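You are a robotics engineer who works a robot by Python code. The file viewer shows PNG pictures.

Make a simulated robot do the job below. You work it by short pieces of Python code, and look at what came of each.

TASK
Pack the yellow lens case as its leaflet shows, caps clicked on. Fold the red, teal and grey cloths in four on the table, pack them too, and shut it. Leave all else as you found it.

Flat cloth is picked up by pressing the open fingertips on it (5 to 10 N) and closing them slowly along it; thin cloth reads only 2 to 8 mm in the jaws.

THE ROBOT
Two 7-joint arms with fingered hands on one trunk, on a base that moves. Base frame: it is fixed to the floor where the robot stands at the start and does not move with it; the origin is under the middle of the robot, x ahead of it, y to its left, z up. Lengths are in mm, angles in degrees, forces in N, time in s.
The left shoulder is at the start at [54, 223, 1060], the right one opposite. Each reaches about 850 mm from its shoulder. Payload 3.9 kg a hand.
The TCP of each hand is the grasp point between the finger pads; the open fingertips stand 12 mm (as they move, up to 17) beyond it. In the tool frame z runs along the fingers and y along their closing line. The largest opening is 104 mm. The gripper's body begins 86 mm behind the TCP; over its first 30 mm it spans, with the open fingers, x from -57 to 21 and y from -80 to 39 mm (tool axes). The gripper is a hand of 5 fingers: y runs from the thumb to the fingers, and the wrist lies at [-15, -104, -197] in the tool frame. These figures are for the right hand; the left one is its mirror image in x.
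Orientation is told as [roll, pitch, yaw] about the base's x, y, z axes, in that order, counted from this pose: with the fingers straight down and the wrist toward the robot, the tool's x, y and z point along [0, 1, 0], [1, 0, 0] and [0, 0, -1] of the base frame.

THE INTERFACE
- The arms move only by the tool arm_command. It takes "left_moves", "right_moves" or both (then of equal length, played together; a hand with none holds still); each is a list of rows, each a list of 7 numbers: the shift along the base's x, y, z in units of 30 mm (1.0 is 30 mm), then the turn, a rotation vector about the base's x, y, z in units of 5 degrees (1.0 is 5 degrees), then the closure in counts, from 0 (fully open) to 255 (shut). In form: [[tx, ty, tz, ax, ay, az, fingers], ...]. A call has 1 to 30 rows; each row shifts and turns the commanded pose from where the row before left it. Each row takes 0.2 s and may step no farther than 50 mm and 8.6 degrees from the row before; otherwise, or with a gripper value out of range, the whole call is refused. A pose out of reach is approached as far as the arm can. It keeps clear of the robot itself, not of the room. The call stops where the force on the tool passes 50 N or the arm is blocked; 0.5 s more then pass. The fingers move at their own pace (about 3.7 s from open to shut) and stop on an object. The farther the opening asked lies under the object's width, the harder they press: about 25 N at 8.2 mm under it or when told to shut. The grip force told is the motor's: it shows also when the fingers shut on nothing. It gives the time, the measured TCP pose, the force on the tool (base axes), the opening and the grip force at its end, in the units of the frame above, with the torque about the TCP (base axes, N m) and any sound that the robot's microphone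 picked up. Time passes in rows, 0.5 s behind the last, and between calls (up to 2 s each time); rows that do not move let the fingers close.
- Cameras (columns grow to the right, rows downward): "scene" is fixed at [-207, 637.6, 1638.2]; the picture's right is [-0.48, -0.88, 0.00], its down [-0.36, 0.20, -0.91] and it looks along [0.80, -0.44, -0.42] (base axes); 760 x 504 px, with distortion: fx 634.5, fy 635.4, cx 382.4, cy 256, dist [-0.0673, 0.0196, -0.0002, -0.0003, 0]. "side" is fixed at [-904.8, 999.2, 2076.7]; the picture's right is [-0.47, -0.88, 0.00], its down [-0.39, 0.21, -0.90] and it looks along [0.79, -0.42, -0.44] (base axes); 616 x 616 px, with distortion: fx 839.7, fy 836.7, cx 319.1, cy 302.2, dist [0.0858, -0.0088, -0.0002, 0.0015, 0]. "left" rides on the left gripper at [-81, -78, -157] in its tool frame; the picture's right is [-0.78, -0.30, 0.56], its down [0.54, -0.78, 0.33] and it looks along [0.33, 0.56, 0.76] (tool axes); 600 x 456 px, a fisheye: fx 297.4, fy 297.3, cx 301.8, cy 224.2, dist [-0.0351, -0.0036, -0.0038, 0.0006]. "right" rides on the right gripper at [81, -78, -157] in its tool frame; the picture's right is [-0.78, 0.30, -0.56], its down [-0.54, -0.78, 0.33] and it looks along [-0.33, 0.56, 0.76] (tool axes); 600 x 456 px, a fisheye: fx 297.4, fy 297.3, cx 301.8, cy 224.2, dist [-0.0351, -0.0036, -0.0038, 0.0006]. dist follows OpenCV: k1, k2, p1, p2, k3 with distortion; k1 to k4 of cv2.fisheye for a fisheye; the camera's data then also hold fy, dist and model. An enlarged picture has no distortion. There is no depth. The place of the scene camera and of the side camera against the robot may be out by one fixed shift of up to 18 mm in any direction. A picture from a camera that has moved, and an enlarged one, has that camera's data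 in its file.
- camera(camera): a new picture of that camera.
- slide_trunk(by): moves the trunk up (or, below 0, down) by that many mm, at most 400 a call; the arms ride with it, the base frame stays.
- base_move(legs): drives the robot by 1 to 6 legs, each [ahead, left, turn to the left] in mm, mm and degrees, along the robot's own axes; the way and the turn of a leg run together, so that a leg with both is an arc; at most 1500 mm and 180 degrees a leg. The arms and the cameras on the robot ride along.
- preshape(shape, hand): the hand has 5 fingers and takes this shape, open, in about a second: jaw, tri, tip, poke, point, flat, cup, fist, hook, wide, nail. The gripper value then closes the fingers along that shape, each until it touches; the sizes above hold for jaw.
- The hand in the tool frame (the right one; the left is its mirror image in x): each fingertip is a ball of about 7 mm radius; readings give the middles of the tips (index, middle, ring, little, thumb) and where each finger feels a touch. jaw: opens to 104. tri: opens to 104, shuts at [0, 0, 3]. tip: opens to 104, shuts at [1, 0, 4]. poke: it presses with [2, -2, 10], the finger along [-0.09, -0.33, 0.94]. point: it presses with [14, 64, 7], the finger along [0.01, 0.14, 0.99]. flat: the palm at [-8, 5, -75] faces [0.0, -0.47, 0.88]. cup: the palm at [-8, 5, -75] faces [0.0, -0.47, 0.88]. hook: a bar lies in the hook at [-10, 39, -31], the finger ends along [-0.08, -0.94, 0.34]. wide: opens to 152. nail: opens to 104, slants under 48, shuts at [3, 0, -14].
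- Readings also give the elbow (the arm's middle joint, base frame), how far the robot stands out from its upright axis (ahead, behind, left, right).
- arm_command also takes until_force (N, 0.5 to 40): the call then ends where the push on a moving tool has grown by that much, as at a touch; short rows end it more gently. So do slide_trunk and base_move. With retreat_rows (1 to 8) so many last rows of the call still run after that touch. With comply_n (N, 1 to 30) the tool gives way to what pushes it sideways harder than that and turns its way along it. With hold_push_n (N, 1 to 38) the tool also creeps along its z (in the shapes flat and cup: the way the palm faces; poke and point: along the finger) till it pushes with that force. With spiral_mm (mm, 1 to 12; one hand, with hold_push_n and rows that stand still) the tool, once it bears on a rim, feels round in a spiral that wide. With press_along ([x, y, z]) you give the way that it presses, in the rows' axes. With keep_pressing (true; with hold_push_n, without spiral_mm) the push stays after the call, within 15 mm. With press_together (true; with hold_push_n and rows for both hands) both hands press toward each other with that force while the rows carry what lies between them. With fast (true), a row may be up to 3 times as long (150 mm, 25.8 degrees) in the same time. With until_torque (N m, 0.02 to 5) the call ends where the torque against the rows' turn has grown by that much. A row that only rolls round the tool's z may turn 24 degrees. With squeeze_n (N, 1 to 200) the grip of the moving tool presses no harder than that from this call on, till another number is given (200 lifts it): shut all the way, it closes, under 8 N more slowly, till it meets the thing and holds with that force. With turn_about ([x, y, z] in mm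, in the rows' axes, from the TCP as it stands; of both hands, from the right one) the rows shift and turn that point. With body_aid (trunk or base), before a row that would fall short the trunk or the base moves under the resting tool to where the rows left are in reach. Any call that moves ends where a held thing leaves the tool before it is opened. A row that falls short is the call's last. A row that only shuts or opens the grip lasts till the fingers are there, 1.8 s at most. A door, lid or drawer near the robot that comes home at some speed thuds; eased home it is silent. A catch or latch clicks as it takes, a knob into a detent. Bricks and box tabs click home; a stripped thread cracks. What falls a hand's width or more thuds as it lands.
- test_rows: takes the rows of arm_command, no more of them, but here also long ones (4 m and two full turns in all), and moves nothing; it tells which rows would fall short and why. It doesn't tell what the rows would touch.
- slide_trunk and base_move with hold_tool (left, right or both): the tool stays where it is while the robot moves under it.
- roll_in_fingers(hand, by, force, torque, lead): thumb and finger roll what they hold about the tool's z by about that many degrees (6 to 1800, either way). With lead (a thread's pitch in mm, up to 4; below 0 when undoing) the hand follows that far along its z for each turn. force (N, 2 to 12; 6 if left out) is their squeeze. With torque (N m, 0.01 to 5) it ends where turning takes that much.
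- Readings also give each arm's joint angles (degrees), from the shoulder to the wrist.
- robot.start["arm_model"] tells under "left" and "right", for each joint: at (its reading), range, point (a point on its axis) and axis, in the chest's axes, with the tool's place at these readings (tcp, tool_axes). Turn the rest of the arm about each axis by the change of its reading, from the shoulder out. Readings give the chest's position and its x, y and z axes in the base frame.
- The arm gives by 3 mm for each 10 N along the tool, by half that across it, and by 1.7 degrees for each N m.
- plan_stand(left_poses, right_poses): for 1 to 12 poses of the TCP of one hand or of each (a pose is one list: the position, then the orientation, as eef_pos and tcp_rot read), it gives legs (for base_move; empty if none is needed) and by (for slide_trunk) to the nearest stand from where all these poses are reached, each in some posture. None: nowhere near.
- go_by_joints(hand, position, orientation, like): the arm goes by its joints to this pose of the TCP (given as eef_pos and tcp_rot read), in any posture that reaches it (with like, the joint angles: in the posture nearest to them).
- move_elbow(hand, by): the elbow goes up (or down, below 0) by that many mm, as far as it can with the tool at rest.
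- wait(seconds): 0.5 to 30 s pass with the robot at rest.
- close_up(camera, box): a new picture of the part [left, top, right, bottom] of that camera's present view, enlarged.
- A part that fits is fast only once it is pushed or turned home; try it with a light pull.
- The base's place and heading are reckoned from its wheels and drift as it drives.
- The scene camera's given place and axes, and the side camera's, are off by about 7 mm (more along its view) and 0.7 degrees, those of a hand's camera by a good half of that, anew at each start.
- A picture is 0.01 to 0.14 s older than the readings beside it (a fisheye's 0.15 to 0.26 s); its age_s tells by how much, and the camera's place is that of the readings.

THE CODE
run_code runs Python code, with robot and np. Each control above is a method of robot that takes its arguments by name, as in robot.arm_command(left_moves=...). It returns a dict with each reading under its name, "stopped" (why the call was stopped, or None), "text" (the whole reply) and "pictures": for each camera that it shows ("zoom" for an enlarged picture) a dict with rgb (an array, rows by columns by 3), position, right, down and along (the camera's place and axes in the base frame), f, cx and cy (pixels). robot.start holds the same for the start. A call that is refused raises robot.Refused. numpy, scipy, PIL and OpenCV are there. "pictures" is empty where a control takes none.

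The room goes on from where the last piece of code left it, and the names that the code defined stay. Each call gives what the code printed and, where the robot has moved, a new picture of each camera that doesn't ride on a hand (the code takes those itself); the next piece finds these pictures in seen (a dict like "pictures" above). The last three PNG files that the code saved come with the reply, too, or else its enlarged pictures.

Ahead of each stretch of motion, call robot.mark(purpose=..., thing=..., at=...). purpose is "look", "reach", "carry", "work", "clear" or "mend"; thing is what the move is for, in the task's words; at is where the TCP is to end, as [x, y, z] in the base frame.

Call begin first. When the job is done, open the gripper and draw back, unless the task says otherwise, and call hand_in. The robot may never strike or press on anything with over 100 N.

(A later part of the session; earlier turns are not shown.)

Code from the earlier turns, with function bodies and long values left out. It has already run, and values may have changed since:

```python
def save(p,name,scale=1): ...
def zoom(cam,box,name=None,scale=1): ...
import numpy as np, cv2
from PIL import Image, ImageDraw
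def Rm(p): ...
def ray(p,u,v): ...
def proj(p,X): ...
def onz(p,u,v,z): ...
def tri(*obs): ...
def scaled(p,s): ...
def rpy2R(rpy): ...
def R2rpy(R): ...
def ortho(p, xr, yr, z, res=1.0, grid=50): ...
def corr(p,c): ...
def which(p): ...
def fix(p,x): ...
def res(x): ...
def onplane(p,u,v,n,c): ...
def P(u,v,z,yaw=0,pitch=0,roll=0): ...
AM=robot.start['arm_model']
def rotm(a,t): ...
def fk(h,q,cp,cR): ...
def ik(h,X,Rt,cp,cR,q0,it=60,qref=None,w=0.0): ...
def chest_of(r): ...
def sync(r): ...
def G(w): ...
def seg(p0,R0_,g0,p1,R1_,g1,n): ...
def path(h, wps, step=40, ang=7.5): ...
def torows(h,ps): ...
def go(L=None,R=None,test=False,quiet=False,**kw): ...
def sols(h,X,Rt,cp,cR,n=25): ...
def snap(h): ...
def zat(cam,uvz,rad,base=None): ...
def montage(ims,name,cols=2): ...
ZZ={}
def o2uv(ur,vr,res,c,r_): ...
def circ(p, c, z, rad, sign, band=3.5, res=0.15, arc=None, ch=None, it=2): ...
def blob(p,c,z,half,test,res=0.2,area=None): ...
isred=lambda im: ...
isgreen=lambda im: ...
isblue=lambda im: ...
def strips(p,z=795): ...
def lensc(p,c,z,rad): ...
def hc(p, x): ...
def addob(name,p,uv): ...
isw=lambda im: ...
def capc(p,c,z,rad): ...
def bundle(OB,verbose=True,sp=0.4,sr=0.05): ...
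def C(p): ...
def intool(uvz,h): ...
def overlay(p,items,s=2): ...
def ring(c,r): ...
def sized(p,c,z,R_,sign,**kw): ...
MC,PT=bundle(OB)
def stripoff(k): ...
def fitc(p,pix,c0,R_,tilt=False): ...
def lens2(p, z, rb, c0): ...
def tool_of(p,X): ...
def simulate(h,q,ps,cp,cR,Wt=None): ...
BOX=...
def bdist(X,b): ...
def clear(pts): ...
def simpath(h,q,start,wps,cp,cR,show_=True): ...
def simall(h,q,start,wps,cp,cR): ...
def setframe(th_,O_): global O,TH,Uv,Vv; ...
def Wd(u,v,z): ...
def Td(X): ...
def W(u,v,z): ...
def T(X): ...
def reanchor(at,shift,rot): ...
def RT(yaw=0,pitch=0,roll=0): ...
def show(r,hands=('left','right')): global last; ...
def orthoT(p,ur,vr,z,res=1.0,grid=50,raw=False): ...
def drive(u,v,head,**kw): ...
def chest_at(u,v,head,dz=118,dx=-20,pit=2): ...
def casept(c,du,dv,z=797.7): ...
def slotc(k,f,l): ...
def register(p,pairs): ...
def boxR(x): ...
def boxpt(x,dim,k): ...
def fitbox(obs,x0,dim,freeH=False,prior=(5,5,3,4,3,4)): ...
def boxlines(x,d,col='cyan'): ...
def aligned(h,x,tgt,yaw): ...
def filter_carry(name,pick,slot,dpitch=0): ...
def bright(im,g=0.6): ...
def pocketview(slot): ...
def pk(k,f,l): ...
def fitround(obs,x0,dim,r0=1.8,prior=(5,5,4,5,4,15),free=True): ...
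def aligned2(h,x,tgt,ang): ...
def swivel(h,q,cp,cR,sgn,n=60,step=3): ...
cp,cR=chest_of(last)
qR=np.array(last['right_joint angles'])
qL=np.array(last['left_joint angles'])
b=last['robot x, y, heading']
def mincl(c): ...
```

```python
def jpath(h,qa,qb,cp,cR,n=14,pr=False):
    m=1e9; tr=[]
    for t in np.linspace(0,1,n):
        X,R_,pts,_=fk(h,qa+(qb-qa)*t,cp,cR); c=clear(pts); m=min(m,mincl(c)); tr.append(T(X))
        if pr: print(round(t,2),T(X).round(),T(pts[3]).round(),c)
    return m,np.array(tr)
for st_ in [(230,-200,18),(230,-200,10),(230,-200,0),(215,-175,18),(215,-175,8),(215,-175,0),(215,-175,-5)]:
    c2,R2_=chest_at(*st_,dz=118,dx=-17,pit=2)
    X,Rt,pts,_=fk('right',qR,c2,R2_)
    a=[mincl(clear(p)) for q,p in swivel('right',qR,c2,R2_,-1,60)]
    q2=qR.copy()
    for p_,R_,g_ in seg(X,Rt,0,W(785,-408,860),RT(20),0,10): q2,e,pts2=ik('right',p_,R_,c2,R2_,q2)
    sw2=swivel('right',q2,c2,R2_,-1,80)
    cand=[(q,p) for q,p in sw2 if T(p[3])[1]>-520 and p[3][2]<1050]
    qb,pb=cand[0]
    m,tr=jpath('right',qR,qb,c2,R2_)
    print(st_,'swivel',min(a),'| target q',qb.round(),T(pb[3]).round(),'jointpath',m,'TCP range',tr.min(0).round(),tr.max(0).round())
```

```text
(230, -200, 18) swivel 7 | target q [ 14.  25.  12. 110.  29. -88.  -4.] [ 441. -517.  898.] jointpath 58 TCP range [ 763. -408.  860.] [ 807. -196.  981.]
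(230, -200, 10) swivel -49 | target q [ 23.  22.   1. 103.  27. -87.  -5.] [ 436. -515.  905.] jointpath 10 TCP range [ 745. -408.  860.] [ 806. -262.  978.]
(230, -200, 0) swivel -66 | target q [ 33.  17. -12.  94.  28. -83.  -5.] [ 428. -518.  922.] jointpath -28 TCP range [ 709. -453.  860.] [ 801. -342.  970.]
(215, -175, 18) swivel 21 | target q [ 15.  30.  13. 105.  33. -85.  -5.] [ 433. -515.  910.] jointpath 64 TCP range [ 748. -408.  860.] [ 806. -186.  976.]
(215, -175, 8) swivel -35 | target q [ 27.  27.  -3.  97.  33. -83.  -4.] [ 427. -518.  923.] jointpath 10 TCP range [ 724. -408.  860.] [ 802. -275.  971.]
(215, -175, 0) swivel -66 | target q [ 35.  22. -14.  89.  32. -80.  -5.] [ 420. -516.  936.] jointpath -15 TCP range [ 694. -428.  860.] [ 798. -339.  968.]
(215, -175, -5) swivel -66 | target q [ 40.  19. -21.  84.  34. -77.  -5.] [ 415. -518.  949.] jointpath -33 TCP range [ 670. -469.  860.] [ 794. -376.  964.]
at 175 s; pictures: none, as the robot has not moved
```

```python
c1,R1c=chest_at(215,-175,18,dz=118,dx=-17,pit=2)
sw=swivel('right',qR,c1,R1c,-1,70)
for q,p in sw[40::4]: print(q.round(),T(p[3]).round(),mincl(clear(p)))
qT=sw[52][0]
for hd in (0,):
    c2,R2_=chest_at(215,-175,hd,dz=118,dx=-17,pit=2)
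    X,Rt,pts,_=fk('right',qT,c2,R2_); print('R',T(X).round(),T(pts[3]).round())
    simpath('right',qT,(X,Rt),[('pre',(790,-408,830),RT(15)),('pinch',(790,-408,762),RT(15)),('apex',(685,-408,900),RT(15,-10)),('land',(575,-408,775),RT(15,-25)),('off',(545,-408,790),RT(15,-25)),('up',(600,-420,900),RT(20,0)),
       ('f2',(622,-205,762),RT(90)),('f2apex',(622,-305,900),RT(90,-10)),('f2land',(622,-420,778),RT(90,-25)),('f2off',(622,-450,800),RT(90,-25)),('pick',(622,-405,765),RT(90,0)),('lift',(650,-400,950),RT(60,0)),('case',(1000,-255,900),RT(0,-35))],c2,R2_)
    X,Rt,pts,_=fk('left',qL,c2,R2_); print('L',T(X).round(),T(pts[3]).round())
    simpath('left',qL,(X,Rt),[('pre',(790,-203,830),RT(-15)),('pinch',(790,-203,762),RT(-15)),('apex',(685,-203,900),RT(-15,-10)),('land',(575,-203,775),RT(-15,-25)),('off',(545,-203,790),RT(-15,-25)),('up',(600,-200,900),RT(-40,0)),
       ('f2',(622,-205,762),RT(-90)),('f2apex',(622,-305,900),RT(-90,10)),('f2land',(622,-420,778),RT(-90,20)),('f2off',(622,-450,800),RT(-90,20)),('up',(700,-350,900),RT(-50,0)),('grey',(900,-275,780),RT(-30,-20)),('lift',(750,-20,1250),RT(-30,-40))],c2,R2_)
```

```text
[  33.   32.  -22.  119.   17. -105.   46.] [ 508. -491.  949.] 88
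[  30.   26.  -17.  119.   12. -106.   39.] [ 497. -465.  930.] 114
[  29.   20.  -12.  119.    7. -107.   32.] [ 486. -437.  914.] 142
[  27.   14.   -8.  119.    1. -108.   25.] [ 475. -406.  903.] 173
[  27.    8.   -3.  119.   -5. -108.   18.] [ 464. -373.  895.] 206
[  27.    1.    1.  119.  -10. -107.   11.] [ 454. -340.  893.] 222
[  27.   -5.    6.  119.  -16. -105.    4.] [ 444. -306.  895.] 231
[  28.  -12.   10.  119.  -21. -103.   -3.] [ 435. -271.  902.] 232
R [ 694. -428.  931.] [ 391. -475.  903.]
pre err 0.0 q [ 32.  17. -10.  87.  25. -77.  -5.] elb [ 412. -490.  920.] {'shelf': 89, 'scale': 139, 'wall': 359, 'lid': 295}
pinch err 0.3 q [ 29.  16. -11.  79.  24. -67.  -8.] elb [ 396. -483.  908.] {'shelf': 92, 'scale': 143, 'wall': 362, 'lid': 295}
apex err 0.1 q [ 15.  22.  -2. 122.  28. -84.   2.] elb [ 325. -521.  890.] {'shelf': 58, 'scale': 126, 'wall': 328, 'lid': 321}
land err 0.3 q [-27.  19.   3. 125.  29. -34. -12.] elb [ 106. -506.  900.] {'shelf': 60, 'scale': 131, 'wall': 330, 'lid': 454}
off err 0.0 q [-33.  19.   5. 130.  29. -34. -12.] elb [  76. -507.  916.] {'shelf': 72, 'scale': 165, 'wall': 342, 'lid': 581}
up err 0.3 q [ 10.  31.  -0. 132.  39. -95.   6.] elb [ 293. -568.  906.] {'shelf': 11, 'scale': 90, 'wall': 281, 'lid': 483}
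f2 err 0.1 q [ 28.  16. -35.  92.  57. -82. -53.] elb [ 390. -476.  902.] {'shelf': 14, 'scale': 92, 'wall': 284, 'lid': 383}
f2apex err 0.2 q [ 30.  28. -18. 105.  80. -94. -51.] elb [ 391. -549.  934.] {'shelf': 30, 'scale': 88, 'wall': 300, 'lid': 383}
f2land err 0.2 q [ 19.  32.  -6.  76.  95. -93. -90.] elb [ 335. -572.  921.] {'shelf': 3, 'scale': 80, 'wall': 262, 'lid': 383}
f2off err 0.0 q [ 20.  35.  -4.  75.  97. -96. -89.] elb [ 337. -588.  933.] {'shelf': -21, 'scale': 64, 'wall': 232, 'lid': 387}
pick err 0.3 q [ 21.  34. -18.  91.  73. -89. -72.] elb [ 344. -577.  928.] {'shelf': -8, 'scale': 65, 'wall': 253, 'lid': 383}
lift err 0.1 q [ 33.  36. -10. 111.  70. -97. -25.] elb [ 389. -590.  963.] {'shelf': -11, 'scale': 39, 'wall': 259, 'lid': 385}
case err 0.3 q [ 55. -11.  -5.  39. -31. -24.  31.] elb [ 505. -334. 1006.] {'shelf': 1, 'scale': 51, 'wall': 271, 'lid': 167}
L [781. -68. 962.] [ 504.  223. 1116.]
pre err 0.2 q [ 67.  12. -80.  75.  36. -63.  54.] elb [ 531.   94. 1047.] {'shelf': 460, 'scale': 498, 'wall': 690, 'lid': 293}
pinch err 0.1 q [ 61.   9. -82.  66.  32. -55.  54.] elb [ 519.   79. 1019.] {'shelf': 460, 'scale': 500, 'wall': 690, 'lid': 295}
apex err 0.2 q [ 64.  21. -80. 111.  22. -82.  71.] elb [ 515.  145. 1041.] {'shelf': 433, 'scale': 459, 'wall': 691, 'lid': 321}
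land err 0.0 q [  43.   23. -100.  115.  -25.  -82.   90.] elb [437. 157. 948.] {'shelf': 431, 'scale': 453, 'wall': 698, 'lid': 454}
off err 0.0 q [  42.   23. -101.  120.  -27.  -88.   89.] elb [431. 155. 942.] {'shelf': 435, 'scale': 466, 'wall': 705, 'lid': 581}
up err 0.3 q [ 71.  28. -85. 120.  42. -72.  54.] elb [ 516.  181. 1076.] {'shelf': 439, 'scale': 462, 'wall': 709, 'lid': 466}
f2 err 0.2 q [ 67.  24. -97.  88.  87. -40. -33.] elb [ 515.  161. 1053.] {'shelf': 453, 'scale': 474, 'wall': 721, 'lid': 384}
f2apex err 0.2 q [ 85.   5. -94.  84.  89. -59. -13.] elb [ 561.   56. 1141.] {'shelf': 347, 'scale': 383, 'wall': 599, 'lid': 383}
f2land err 87.1 q [ 71. -22. -99.  33.  87. -60. -28.] elb [ 512.  -94. 1073.] {'shelf': 239, 'scale': 292, 'wall': 483, 'lid': 339}
f2off err 149.1 q [ 72. -22. -96.  28.  85. -63. -28.] elb [ 514.  -94. 1079.] {'shelf': 304, 'scale': 365, 'wall': 526, 'lid': 311}
up err 89.7 q [ 82.   0. -93.  77.  61. -53.  35.] elb [ 559.   29. 1126.] {'shelf': 247, 'scale': 296, 'wall': 482, 'lid': 330}
grey err 0.3 q [ 67. -12. -94.  20.  61. -11.  22.] elb [ 523.  -38. 1048.] {'shelf': 352, 'scale': 394, 'wall': 586, 'lid': 216}
lift err 0.3 q [ 99.  60. -69. 114.  65. -45.  38.] elb [ 415.  320. 1212.] {'shelf': 480, 'scale': 533, 'wall': 673, 'lid': 226}
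at 175 s; pictures: none, as the robot has not moved
```

```python
c1,R1c=chest_at(222,-160,18,dz=118,dx=-17,pit=2)
sw=swivel('right',qR,c1,R1c,-1,70); print('tuck clearance',min(mincl(clear(p)) for q,p in sw))
qT=sw[56][0]
for st_ in ((228,-165,-18),(240,-200,-15)):
    c2,R2_=chest_at(*st_,dz=118,dx=-17,pit=2); print('=====',st_)
    X,Rt,pts,_=fk('right',qT,c2,R2_); print('R',T(X).round(),T(pts[3]).round(),clear(pts))
    simpath('right',qT,(X,Rt),[('pre',(790,-408,830),RT(12)),('pinch',(790,-408,762),RT(12)),('apex',(685,-408,900),RT(12,-10)),('land',(575,-408,775),RT(12,-25)),('off',(545,-408,790),RT(12,-25)),('up',(700,-500,920),RT(0,-20)),
       ('pregrey',(900,-275,900),RT(0,-30)),('grey',(900,-275,785),RT(0,-30)),('lift',(800,-330,1200),RT(0,-50)),('hold',(680,-480,1200),RT(0,-60))],c2,R2_)
    X,Rt,pts,_=fk('left',qL,c2,R2_); print('L',T(X).round(),T(pts[3]).round())
    simpath('left',qL,(X,Rt),[('pre',(790,-203,830),RT(-15)),('pinch',(790,-203,762),RT(-15)),('apex',(685,-203,900),RT(-15,-10)),('land',(575,-203,775),RT(-15,-25)),('off',(545,-203,790),RT(-15,-25)),('up',(600,-200,900),RT(-40,0)),
       ('f2',(622,-205,762),RT(-90)),('f2apex',(622,-305,900),RT(-90,5)),('f2land',(622,-420,778),RT(-90,15)),('f2off',(622,-445,790),RT(-90,15)),('pick',(622,-405,765),RT(-90,0)),('up',(700,-350,950),RT(-50,0)),('case0',(880,-255,900),RT(0,-10)),('case1',(985,-255,775),RT(0,-20))],c2,R2_)
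```

```text
tuck clearance 37
===== (228, -165, -18)
R [ 605. -554.  931.] [ 313. -472.  895.] {'shelf': 75, 'scale': 106, 'wall': 338, 'lid': 488, 'table': 125}
pre err 0.3 q [ 42.  -1. -18.  70.  18. -73. -12.] elb [ 399. -441.  945.] {'shelf': 85, 'scale': 118, 'wall': 348, 'lid': 297}
pinch err 0.3 q [ 40.  -2. -18.  62.  18. -62. -15.] elb [ 389. -435.  935.] {'shelf': 141, 'scale': 176, 'wall': 411, 'lid': 297}
apex err 0.2 q [ 26.   5. -14. 110.  21. -85.  -7.] elb [ 314. -455.  891.] {'shelf': 124, 'scale': 157, 'wall': 394, 'lid': 323}
land err 0.3 q [-11.  14. -10. 118.  31. -42. -22.] elb [ 104. -441.  867.] {'shelf': 127, 'scale': 154, 'wall': 397, 'lid': 456}
off err 0.0 q [-16.  16.  -8. 124.  31. -43. -21.] elb [  75. -442.  875.] {'shelf': 130, 'scale': 175, 'wall': 400, 'lid': 584}
up err 0.0 q [ 24.  10.  -5. 110.  21. -74.  -6.] elb [ 294. -479.  889.] {'shelf': 78, 'scale': 103, 'wall': 345, 'lid': 440}
pregrey err 0.3 q [ 42. -21. -18.  60. -16. -38.  13.] elb [ 416. -333.  962.] {'shelf': 103, 'scale': 128, 'wall': 368, 'lid': 259}
grey err 0.5 q [ 42. -22. -12.  38. -31. -17.  24.] elb [ 416. -329.  962.] {'shelf': 226, 'scale': 231, 'wall': 472, 'lid': 259}
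lift err 0.2 q [ 49. -15. -18. 106.  -5. -68.   5.] elb [ 438. -371.  981.] {'shelf': 208, 'scale': 218, 'wall': 472, 'lid': 268}
hold err 0.0 q [ 36.   5.   1. 131.  23. -68.  -3.] elb [ 359. -472.  922.] {'shelf': 107, 'scale': 116, 'wall': 365, 'lid': 452}
L [ 799. -238.  962.] [ 626.  124. 1116.]
pre err 0.2 q [ 61.  35. -76.  95.  31. -72.  67.] elb [ 601.  127. 1044.] {'shelf': 460, 'scale': 498, 'wall': 690, 'lid': 248}
pinch err 0.1 q [ 56.  32. -78.  88.  26. -64.  69.] elb [ 589.  117. 1017.] {'shelf': 460, 'scale': 500, 'wall': 690, 'lid': 295}
apex err 0.2 q [ 59.  38. -76. 125.  18. -92.  81.] elb [ 593.  146. 1040.] {'shelf': 433, 'scale': 459, 'wall': 691, 'lid': 321}
land err 0.0 q [  39.   31. -100.  122.  -30.  -97.   99.] elb [526. 133. 948.] {'shelf': 431, 'scale': 453, 'wall': 698, 'lid': 454}
off err 0.0 q [  37.   29. -101.  126.  -32. -103.   96.] elb [519. 125. 939.] {'shelf': 435, 'scale': 466, 'wall': 705, 'lid': 560}
up err 0.2 q [ 64.  44. -80. 135.  35. -81.  66.] elb [ 594.  173. 1069.] {'shelf': 439, 'scale': 462, 'wall': 709, 'lid': 466}
f2 err 0.2 q [  67.   45. -100.  105.   70.  -33.   -9.] elb [ 594.  176. 1074.] {'shelf': 453, 'scale': 474, 'wall': 721, 'lid': 384}
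f2apex err 0.3 q [ 83.  29. -92. 104.  78. -53.   5.] elb [ 638.   84. 1134.] {'shelf': 361, 'scale': 396, 'wall': 613, 'lid': 383}
f2land err 0.2 q [ 74.  -1. -98.  65.  78. -53.  -3.] elb [ 603.  -80. 1077.] {'shelf': 226, 'scale': 287, 'wall': 469, 'lid': 383}
f2off err 0.0 q [ 74.  -6. -97.  59.  79. -55.  -6.] elb [ 594. -105. 1082.] {'shelf': 204, 'scale': 264, 'wall': 444, 'lid': 383}
pick err 0.3 q [ 68.  11. -97.  78.  70. -37.  -2.] elb [ 613.  -12. 1050.] {'shelf': 241, 'scale': 301, 'wall': 486, 'lid': 383}
up err 0.2 q [ 83.  22. -85.  98.  56. -66.  49.] elb [ 642.   43. 1138.] {'shelf': 287, 'scale': 342, 'wall': 534, 'lid': 362}
case0 err 0.0 q [ 78.  21. -87.  76.  31. -74.  82.] elb [ 636.   42. 1107.] {'shelf': 348, 'scale': 387, 'wall': 582, 'lid': 237}
case1 err 0.2 q [ 67.  -4. -91.  14.  18. -34.  83.] elb [ 586.  -90. 1047.] {'shelf': 416, 'scale': 465, 'wall': 620, 'lid': 155}
===== (240, -200, -15)
R [ 637. -568.  931.] [ 341. -502.  895.] {'shelf': 66, 'scale': 91, 'wall': 320, 'lid': 459, 'table': 102}
pre err 0.3 q [ 38.  -1. -18.  79.  15. -76.  -7.] elb [ 405. -464.  928.] {'shelf': 80, 'scale': 101, 'wall': 331, 'lid': 297}
pinch err 0.3 q [ 35.  -1. -19.  71.  15. -65.  -9.] elb [ 391. -460.  916.] {'shelf': 117, 'scale': 152, 'wall': 387, 'lid': 297}
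apex err 0.2 q [ 22.   5. -16. 116.  17. -87.  -3.] elb [ 323. -478.  882.] {'shelf': 101, 'scale': 147, 'wall': 371, 'lid': 323}
land err 0.3 q [-16.  14. -13. 122.  21. -39. -13.] elb [ 103. -475.  873.] {'shelf': 103, 'scale': 152, 'wall': 373, 'lid': 456}
off err 0.0 q [-22.  16. -11. 128.  21. -40. -12.] elb [  74. -477.  884.] {'shelf': 102, 'scale': 175, 'wall': 372, 'lid': 584}
up err 0.0 q [ 19.  10.  -6. 117.  17. -76.  -1.] elb [ 299. -505.  879.] {'shelf': 74, 'scale': 98, 'wall': 344, 'lid': 440}
pregrey err 0.3 q [ 39. -20. -21.  66. -21. -42.  18.] elb [ 424. -357.  948.] {'shelf': 90, 'scale': 122, 'wall': 360, 'lid': 259}
grey err 0.1 q [ 37. -21. -16.  46. -36. -22.  31.] elb [ 417. -351.  944.] {'shelf': 193, 'scale': 195, 'wall': 435, 'lid': 259}
lift err 0.2 q [ 47. -17. -20. 110. -11. -72.   7.] elb [ 454. -385.  975.] {'shelf': 184, 'scale': 188, 'wall': 435, 'lid': 268}
hold err 0.0 q [ 34.   3.  -0. 138.  17. -72.  -1.] elb [ 382. -486.  915.] {'shelf': 93, 'scale': 111, 'wall': 363, 'lid': 452}
L [ 814. -243.  962.] [ 623.  110. 1116.]
pre err 0.2 q [ 60.  37. -75.  99.  32. -71.  65.] elb [ 592.  124. 1044.] {'shelf': 460, 'scale': 498, 'wall': 690, 'lid': 238}
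pinch err 0.1 q [ 55.  35. -78.  91.  25. -63.  67.] elb [ 581.  114. 1017.] {'shelf': 460, 'scale': 500, 'wall': 690, 'lid': 295}
apex err 0.2 q [ 58.  41. -76. 129.  18. -91.  79.] elb [ 579.  147. 1041.] {'shelf': 433, 'scale': 459, 'wall': 691, 'lid': 321}
land err 0.1 q [ 35.  36. -99. 126. -34. -94.  97.] elb [507. 141. 949.] {'shelf': 431, 'scale': 453, 'wall': 698, 'lid': 454}
off err 0.0 q [  33.   34. -101.  130.  -37.  -99.   94.] elb [499. 134. 939.] {'shelf': 435, 'scale': 466, 'wall': 705, 'lid': 581}
up err 0.2 q [ 63.  48. -80. 138.  35. -79.  64.] elb [ 578.  177. 1074.] {'shelf': 439, 'scale': 462, 'wall': 709, 'lid': 466}
f2 err 0.3 q [  67.   47. -101.  108.   72.  -32.  -13.] elb [ 582.  172. 1079.] {'shelf': 453, 'scale': 474, 'wall': 721, 'lid': 384}
f2apex err 0.2 q [ 83.  31. -93. 109.  78. -53.   4.] elb [ 634.   83. 1135.] {'shelf': 361, 'scale': 396, 'wall': 613, 'lid': 383}
f2land err 0.1 q [  74.    2. -100.   73.   75.  -53.   -0.] elb [ 616.  -79. 1077.] {'shelf': 226, 'scale': 287, 'wall': 469, 'lid': 381}
f2off err 0.0 q [ 75.  -2. -99.  68.  77. -55.  -2.] elb [ 610. -103. 1082.] {'shelf': 204, 'scale': 264, 'wall': 444, 'lid': 383}
pick err 0.0 q [ 68.  14. -98.  84.  68. -37.  -0.] elb [ 617.  -11. 1051.] {'shelf': 241, 'scale': 302, 'wall': 486, 'lid': 383}
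up err 0.2 q [ 83.  24. -85. 103.  55. -67.  48.] elb [ 641.   42. 1134.] {'shelf': 287, 'scale': 342, 'wall': 534, 'lid': 362}
case0 err 0.0 q [ 76.  24. -85.  81.  30. -75.  81.] elb [ 634.   42. 1102.] {'shelf': 348, 'scale': 387, 'wall': 582, 'lid': 237}
case1 err 0.3 q [ 67.   5. -90.  32.  13. -40.  86.] elb [ 607.  -59. 1043.] {'shelf': 416, 'scale': 465, 'wall': 620, 'lid': 154}
at 175 s; pictures: none, as the robot has not moved
```

```python
robot.mark(purpose='reach',thing='red cloth',at=[float(x) for x in W(790,-408,830)])
r=drive(222,-160,18.2)
cp,cR=chest_of(last); qR=np.array(last['right_joint angles'])
sw=swivel('right',qR,cp,cR,-1,70); print('tuck clearance',min(mincl(clear(p)) for q,p in sw), min(p[3][2] for q,p in sw))
```

```text
t 177.6 stopped: 
L UVz [728.8 115.4 960.6] ypr [-35.4  -0.2   0.1] F [0.8 0.6 0.7] w 55.3 gf 0.0 elb [ 375.  307. 1116.] q [ 76.  36. -70.  84.  82. -62.  -9.]
R UVz [ 755.7 -254.4  930.2] ypr [-0.3 -1.2  0.1] F [-0.1 -0.2  0.2] w 39.2 gf 0.1 elb [ 577. -560. 1182.] q [  93.   57. -102.  119.   46.  -76.   89.]
base [ 225.  -158.6] 18.0
tuck clearance 34 892.7194154768954
at 178 s; pictures: scene, side
```

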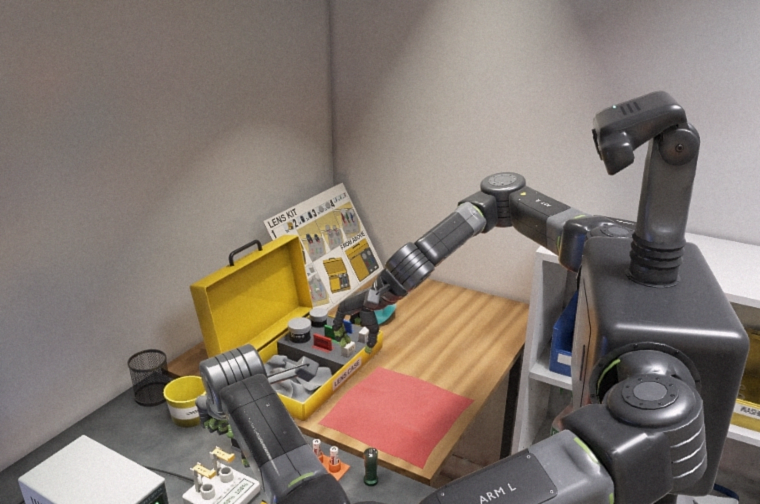

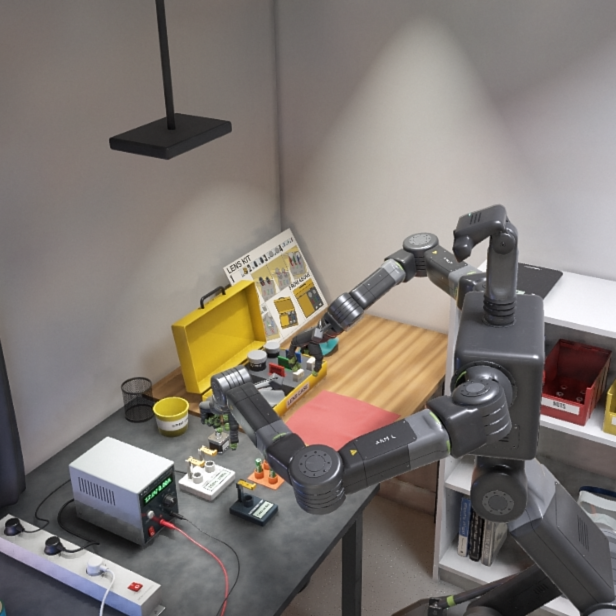

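```python
pl27=snap('left'); pr27=snap('right')
ZZ['greyL27']=zat('left',(940,-255,765),130); ZZ['greyR27']=zat('right',(940,-255,765),130)
r=robot.move_elbow(hand='right',by=-286); show(r); sync(r)
```

```text
t 180.5 stopped: 
L UVz [729.3 114.5 960.6] ypr [-35.4  -0.2   0.1] F [0.8 0.6 0.7] w 55.3 gf 0.1 elb [ 375.  307. 1116.] q [ 76.  36. -70.  84.  82. -62.  -9.]
R UVz [ 755.6 -255.5  930.2] ypr [-0.4 -1.1  0.3] F [-0.1  0.2 -0.2] w 39.2 gf 0.0 elb [ 476. -378.  899.] q [  27.   11.   -5.  119.   -2. -108.   22.]
at 180 s; pictures: scene, side, 399_zoom.png, 401_zoom.png
```

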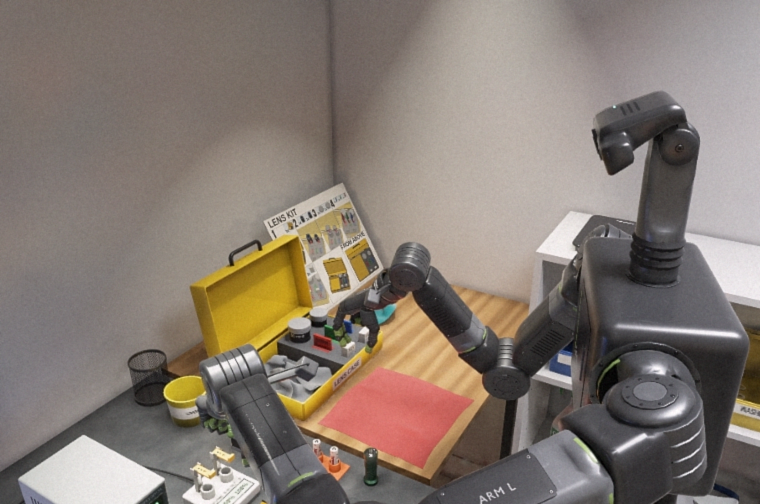

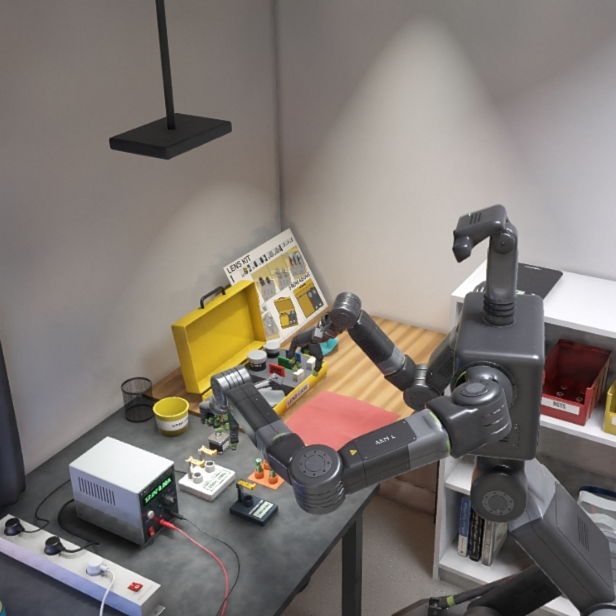

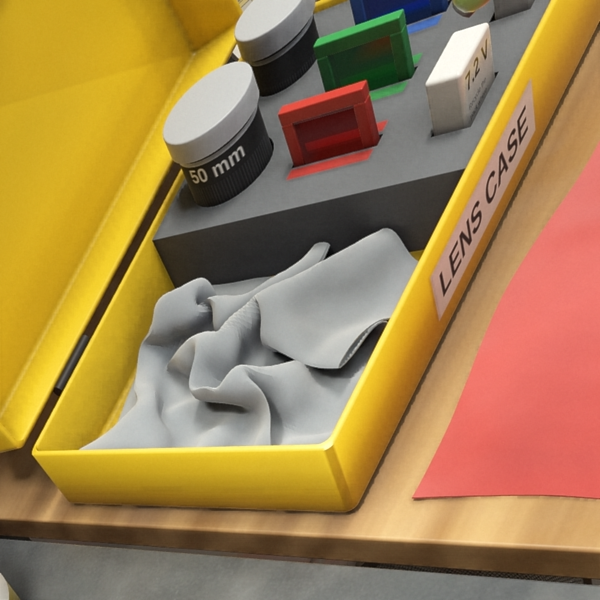

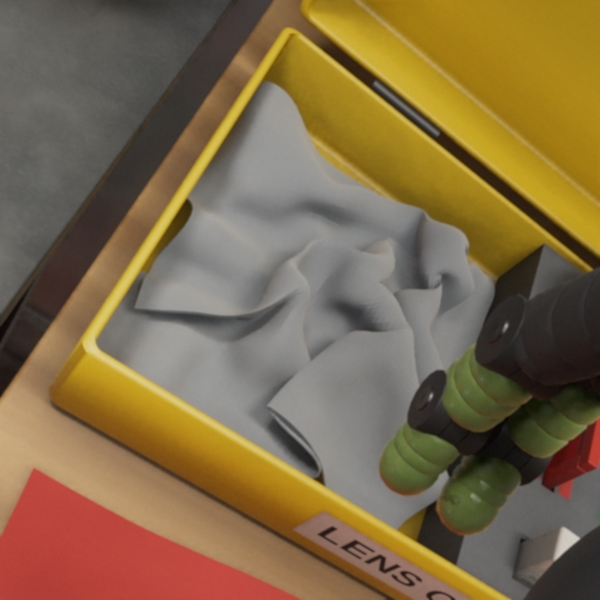

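```python
r=drive(240,-200,-15)
pl28=snap('left'); pr28=snap('right')
montage([orthoT(C(pl28),(520,1080),(-720,-120),750,0.7),orthoT(C(pr28),(520,1080),(-720,-120),750,0.7)],'m.png',2)
montage([Image.fromarray(scaled(pl28,1.6)['rgb']),Image.fromarray(scaled(pr28,1.6)['rgb'])],'h.png',2)
```

```text
t 182.8 stopped: 
L UVz [ 813.4 -244.8  960.3] ypr [-68.2  -0.2   0.1] F [ 1.1 -0.3  0.6] w 55.3 gf 0.0 elb [ 620.  108. 1116.] q [ 76.  36. -70.  84.  82. -62.  -9.]
R UVz [ 635.6 -569.6  929.8] ypr [-33.2  -1.2   0.2] F [ 0.2 -0.1  0. ] w 39.2 gf 0.0 elb [ 333. -521.  899.] q [  27.   11.   -5.  119.   -2. -108.   22.]
base [ 238.4 -204.5] -15.099999999999998
Traceback (most recent call last):
  File "code96", line 3, in <module>
    montage([orthoT(C(pl28),(520,1080),(-720,-120),750,0.7),orthoT(C(pr28),(520,1080),(-720,-120),750,0.7)],'m.png',2)
                    ~^^^^^^
  File "code21", line 28, in C
    def C(p): return hc(p,MC[p['cam']])
                             ~^^^^^^^
KeyError: 'cam'
at 183 s; pictures: scene, side
```

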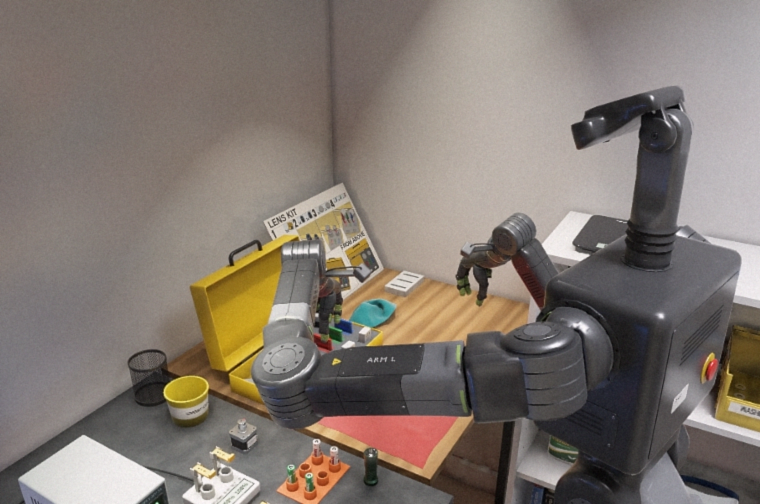

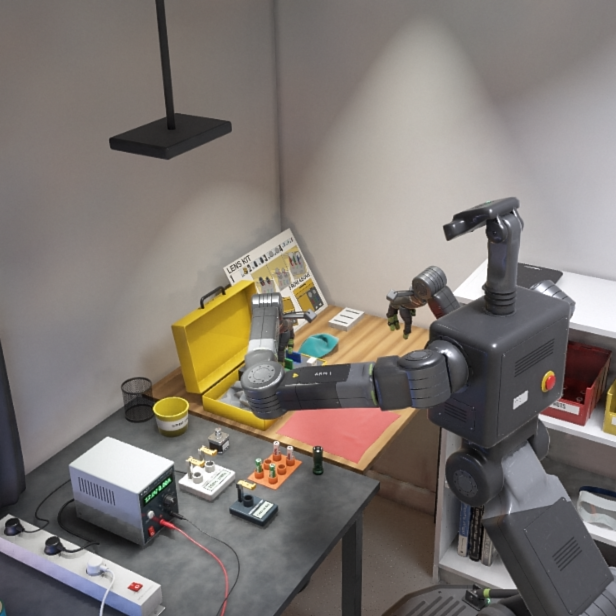

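```python
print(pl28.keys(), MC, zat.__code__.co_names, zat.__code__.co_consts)
def hs(cam):
    p=snap(cam); p['cam']=cam; p['tR']=rpy2R(last[cam+'_tcp_rot']); return C(p)
def hz(cam,uvz,rad):
    p=zat(cam,uvz,rad); p['cam']=cam; p['tR']=rpy2R(last[cam+'_tcp_rot']); return C(p)
pl28=hs('left'); pr28=hs('right')
montage([orthoT(pl28,(520,1080),(-720,-120),750,0.7),orthoT(pr28,(520,1080),(-720,-120),750,0.7)],'m.png',2)
montage([Image.fromarray(scaled(pl28,1.6)['rgb']),Image.fromarray(scaled(pr28,1.6)['rgb'])],'h.png',2)
```

```text
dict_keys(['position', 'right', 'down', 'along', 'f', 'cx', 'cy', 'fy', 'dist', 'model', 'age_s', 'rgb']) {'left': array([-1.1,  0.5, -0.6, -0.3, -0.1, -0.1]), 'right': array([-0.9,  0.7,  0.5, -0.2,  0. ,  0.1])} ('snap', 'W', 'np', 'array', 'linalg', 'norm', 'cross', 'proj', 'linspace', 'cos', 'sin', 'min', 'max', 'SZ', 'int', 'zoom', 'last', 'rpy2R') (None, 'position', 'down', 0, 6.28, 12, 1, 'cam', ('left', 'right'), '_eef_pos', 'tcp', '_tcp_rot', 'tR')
at 183 s; pictures: m.png, h.png
```

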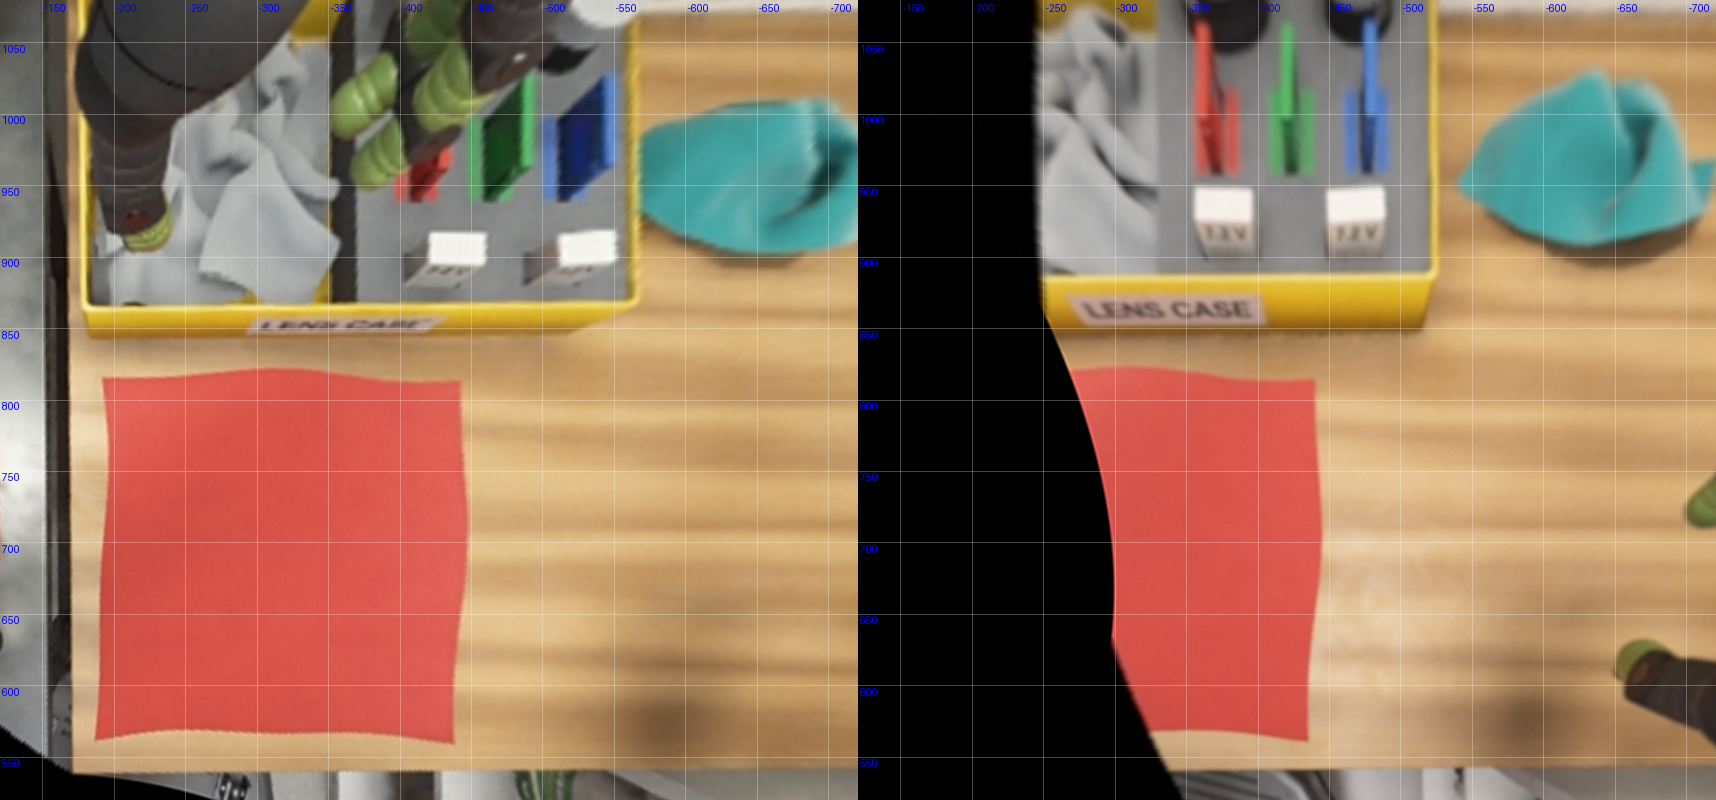

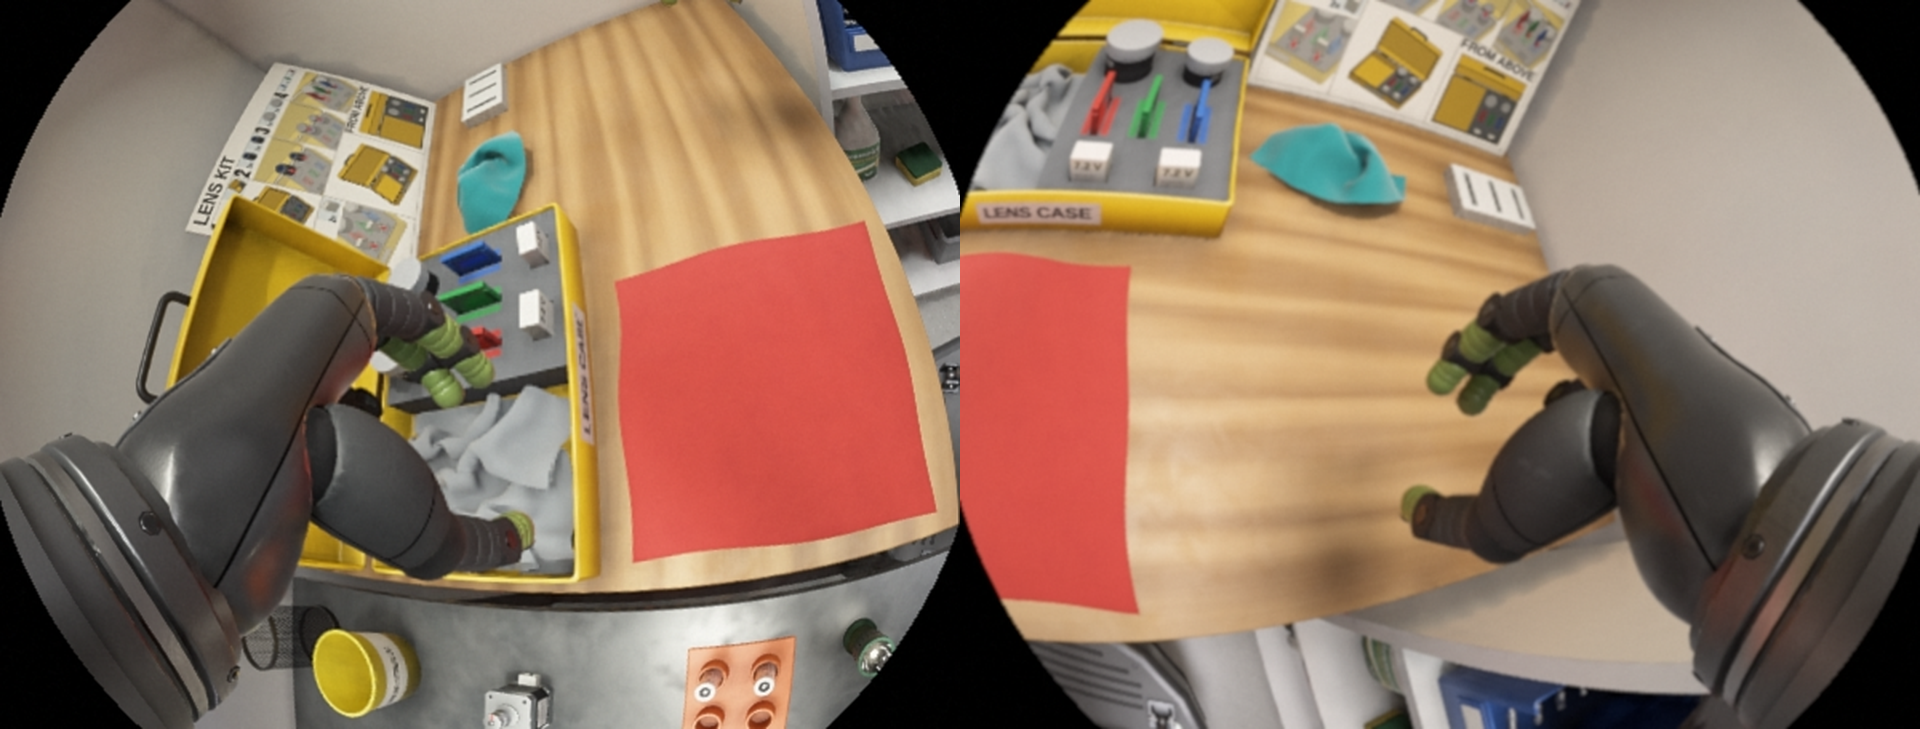

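```python
ZZ['tealR28']=hz('right',(940,-600,765),130); ZZ['tealL28']=hz('left',(940,-600,765),130); ZZ['greyL28']=hz('left',(940,-260,765),130); ZZ['greyR28']=hz('right',(940,-270,765),130)
reanchor((700,-300),(4,-7),0); sync(last)
BOX_=dict(BOX)
Lw=[dict(p=(778,-204,835),R=RT(-12,-1.3),g=G(34),n=9),dict(p=(781,-204,785),n=2),dict(p=(781,-204,767),n=2)]
Rw=[dict(p=(776,-415,835),R=RT(12,-1.3),g=G(34),n=9),dict(p=(779,-415,785),n=2),dict(p=(779,-415,767),n=2)]
t=go(L=Lw,R=Rw,test=True)
robot.mark(purpose='reach',thing='red cloth',at=[float(x) for x in W(781,-204,763)])
r=go(L=Lw,R=Rw)
pl=hs('left'); pr=hs('right')
montage([Image.fromarray(scaled(pl,1.6)['rgb']),Image.fromarray(scaled(pr,1.6)['rgb'])],'h.png',2)
montage([Image.fromarray(ZZ[k]['rgb']) for k in ('tealR28','tealL28','greyL28','greyR28')],'m.png',2)
```

```text
13 rows: every row is in reach
left fingertips at the last pose, as now bent (base frame): [[812.0, 231.0, 764.0], [806.0, 248.0, 764.0], [759.0, 249.0, 822.0], [754.0, 259.0, 829.0], [742.0, 216.0, 763.0]]
right fingertips at the last pose, as now bent (base frame): [[899.0, 72.0, 763.0], [912.0, 59.0, 763.0], [897.0, 23.0, 821.0], [905.0, 13.0, 828.0], [866.0, 27.0, 763.0]]
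t 186.6 stopped: 
L UVz [ 780.2 -204.5  770. ] ypr [-12.   -2.2   0.2] F [-4.2  1.   5.3] w 32.9 gf 0.1 elb [ 572.  114. 1012.] q [ 54.  34. -77.  94.  21. -67.  72.]
R UVz [ 779.  -416.4  767.5] ypr [12.1 -1.5  0.1] F [-1.   0.4  0.1] w 32.5 gf 0.0 elb [ 381. -525.  935.] q [ 39.  12. -37.  74.  28. -60.   4.]
  > left_touch: [-, [8.6, 54.5, -28.0], -, -, -]
  > right_touch: [-, [-9.5, 57.0, -30.7], -, -, -]
at 187 s; pictures: scene, side, h.png, m.png
```

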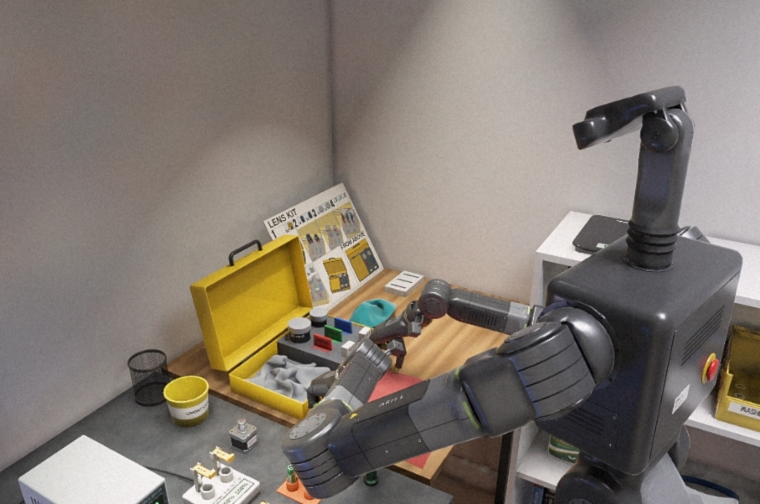

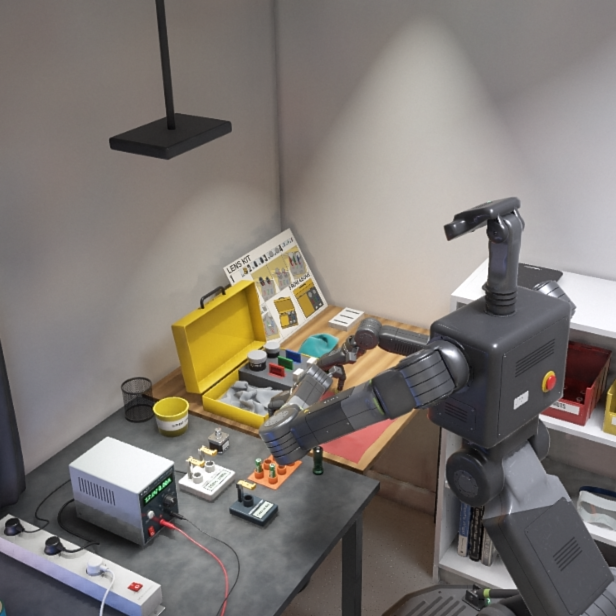

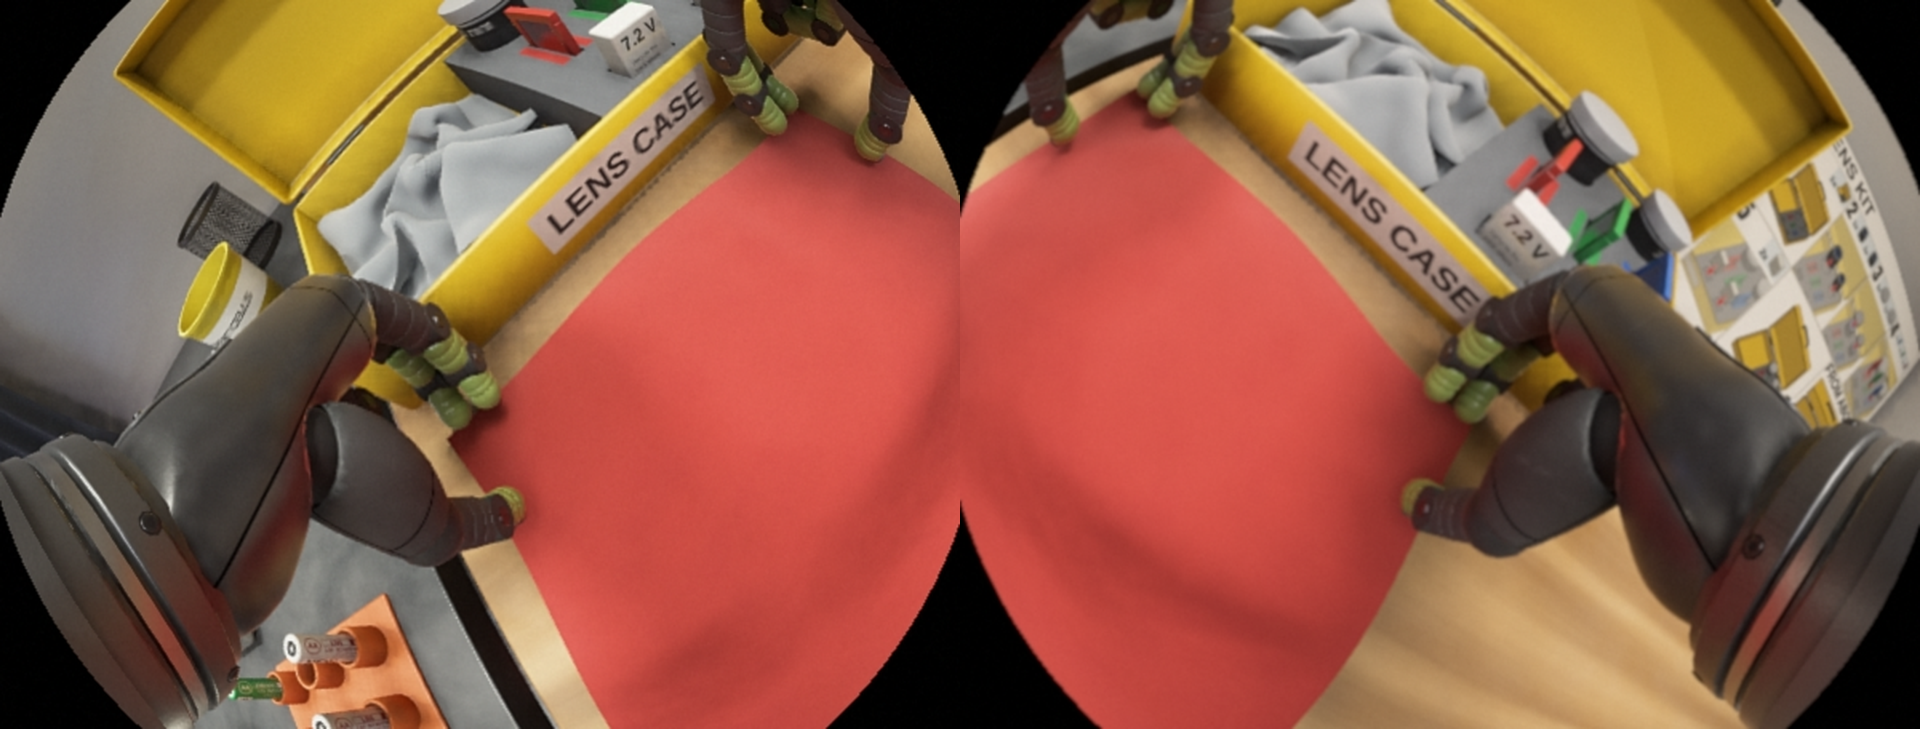

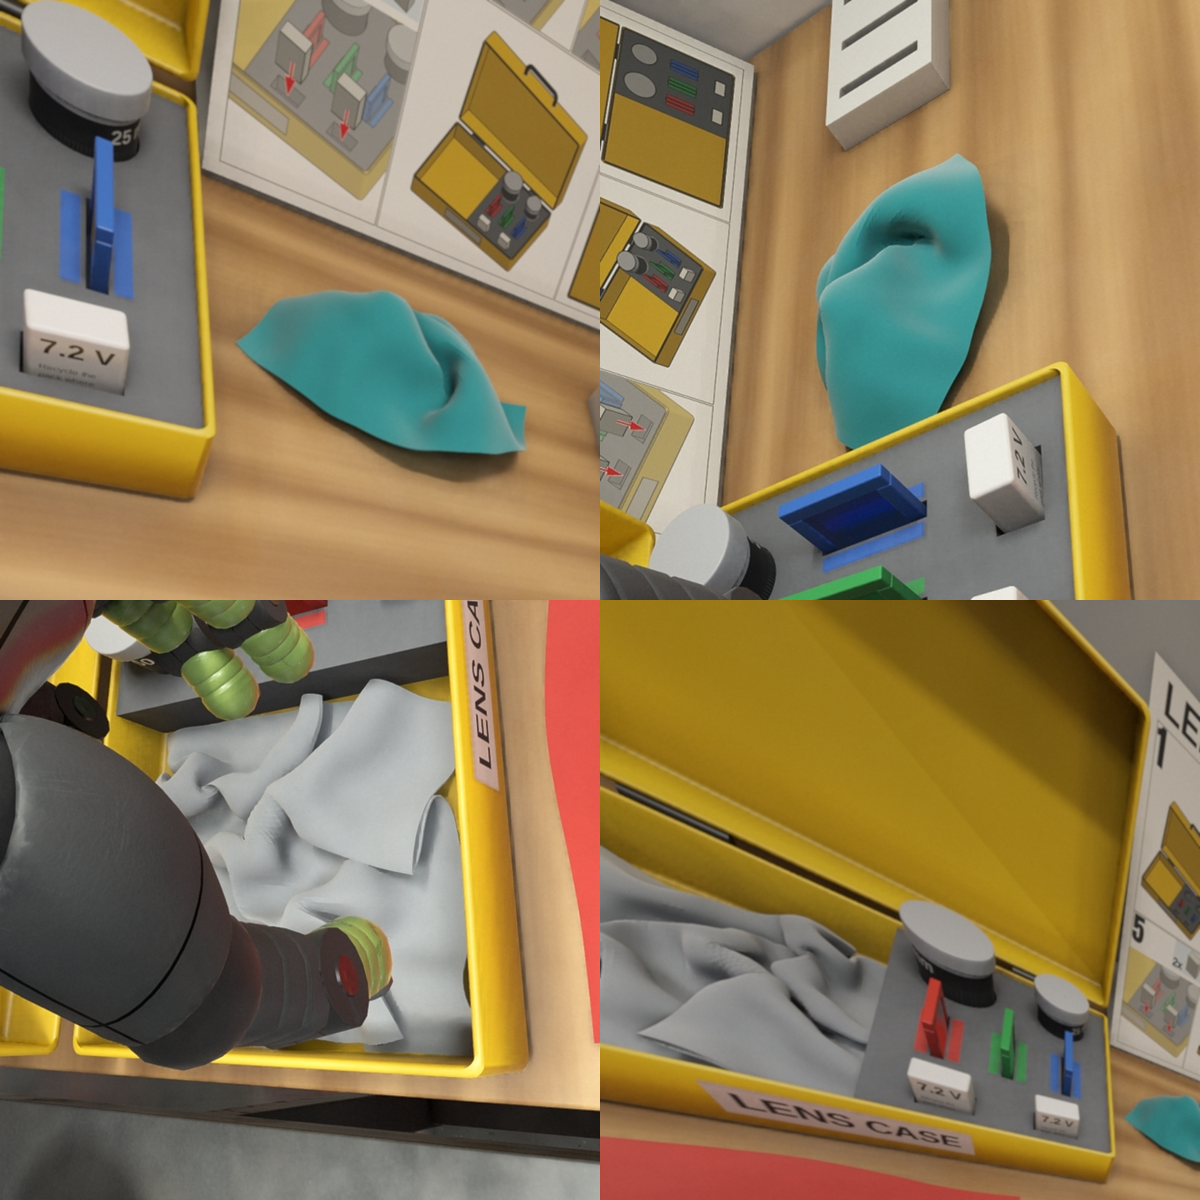

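```python
def tipsT(h,r=None):
    r=r or last; R=rpy2R(r[h+'_tcp_rot']); return np.array([T(np.array(r[h+'_eef_pos'])+R@np.array(t)) for t in r[h+'_fingertips']])
def orthoM(p,ur,vr,z,res,marks=(),grid=20):
    im=orthoT(p,ur,vr,z,res,grid); d=ImageDraw.Draw(im)
    for m in marks:
        x=(vr[1]-m[1])/res; y=(ur[1]-m[0])/res; d.ellipse([x-3,y-3,x+3,y+3],outline=(0,0,255),width=2)
    return im
tl_=tipsT('left')[[0,1,4]]; tr_=tipsT('right')[[0,1,4]]; print(tl_,tr_)
montage([orthoM(pl,(720,860),(-280,-140),751,0.25,tl_),orthoM(pr,(720,860),(-480,-340),751,0.25,tr_),orthoM(pr,(720,860),(-280,-140),751,0.25,tl_),orthoM(pl,(720,860),(-480,-340),751,0.25,tr_)],'m.png',2)
```

```text
[[ 802.1 -217.7  767. ]
 [ 805.8 -202.7  767.6]
 [ 755.8 -199.   766.5]] [[ 800.4 -402.4  764. ]
 [ 803.9 -419.9  764.7]
 [ 754.6 -421.8  764.2]]
at 187 s; pictures: m.png
```

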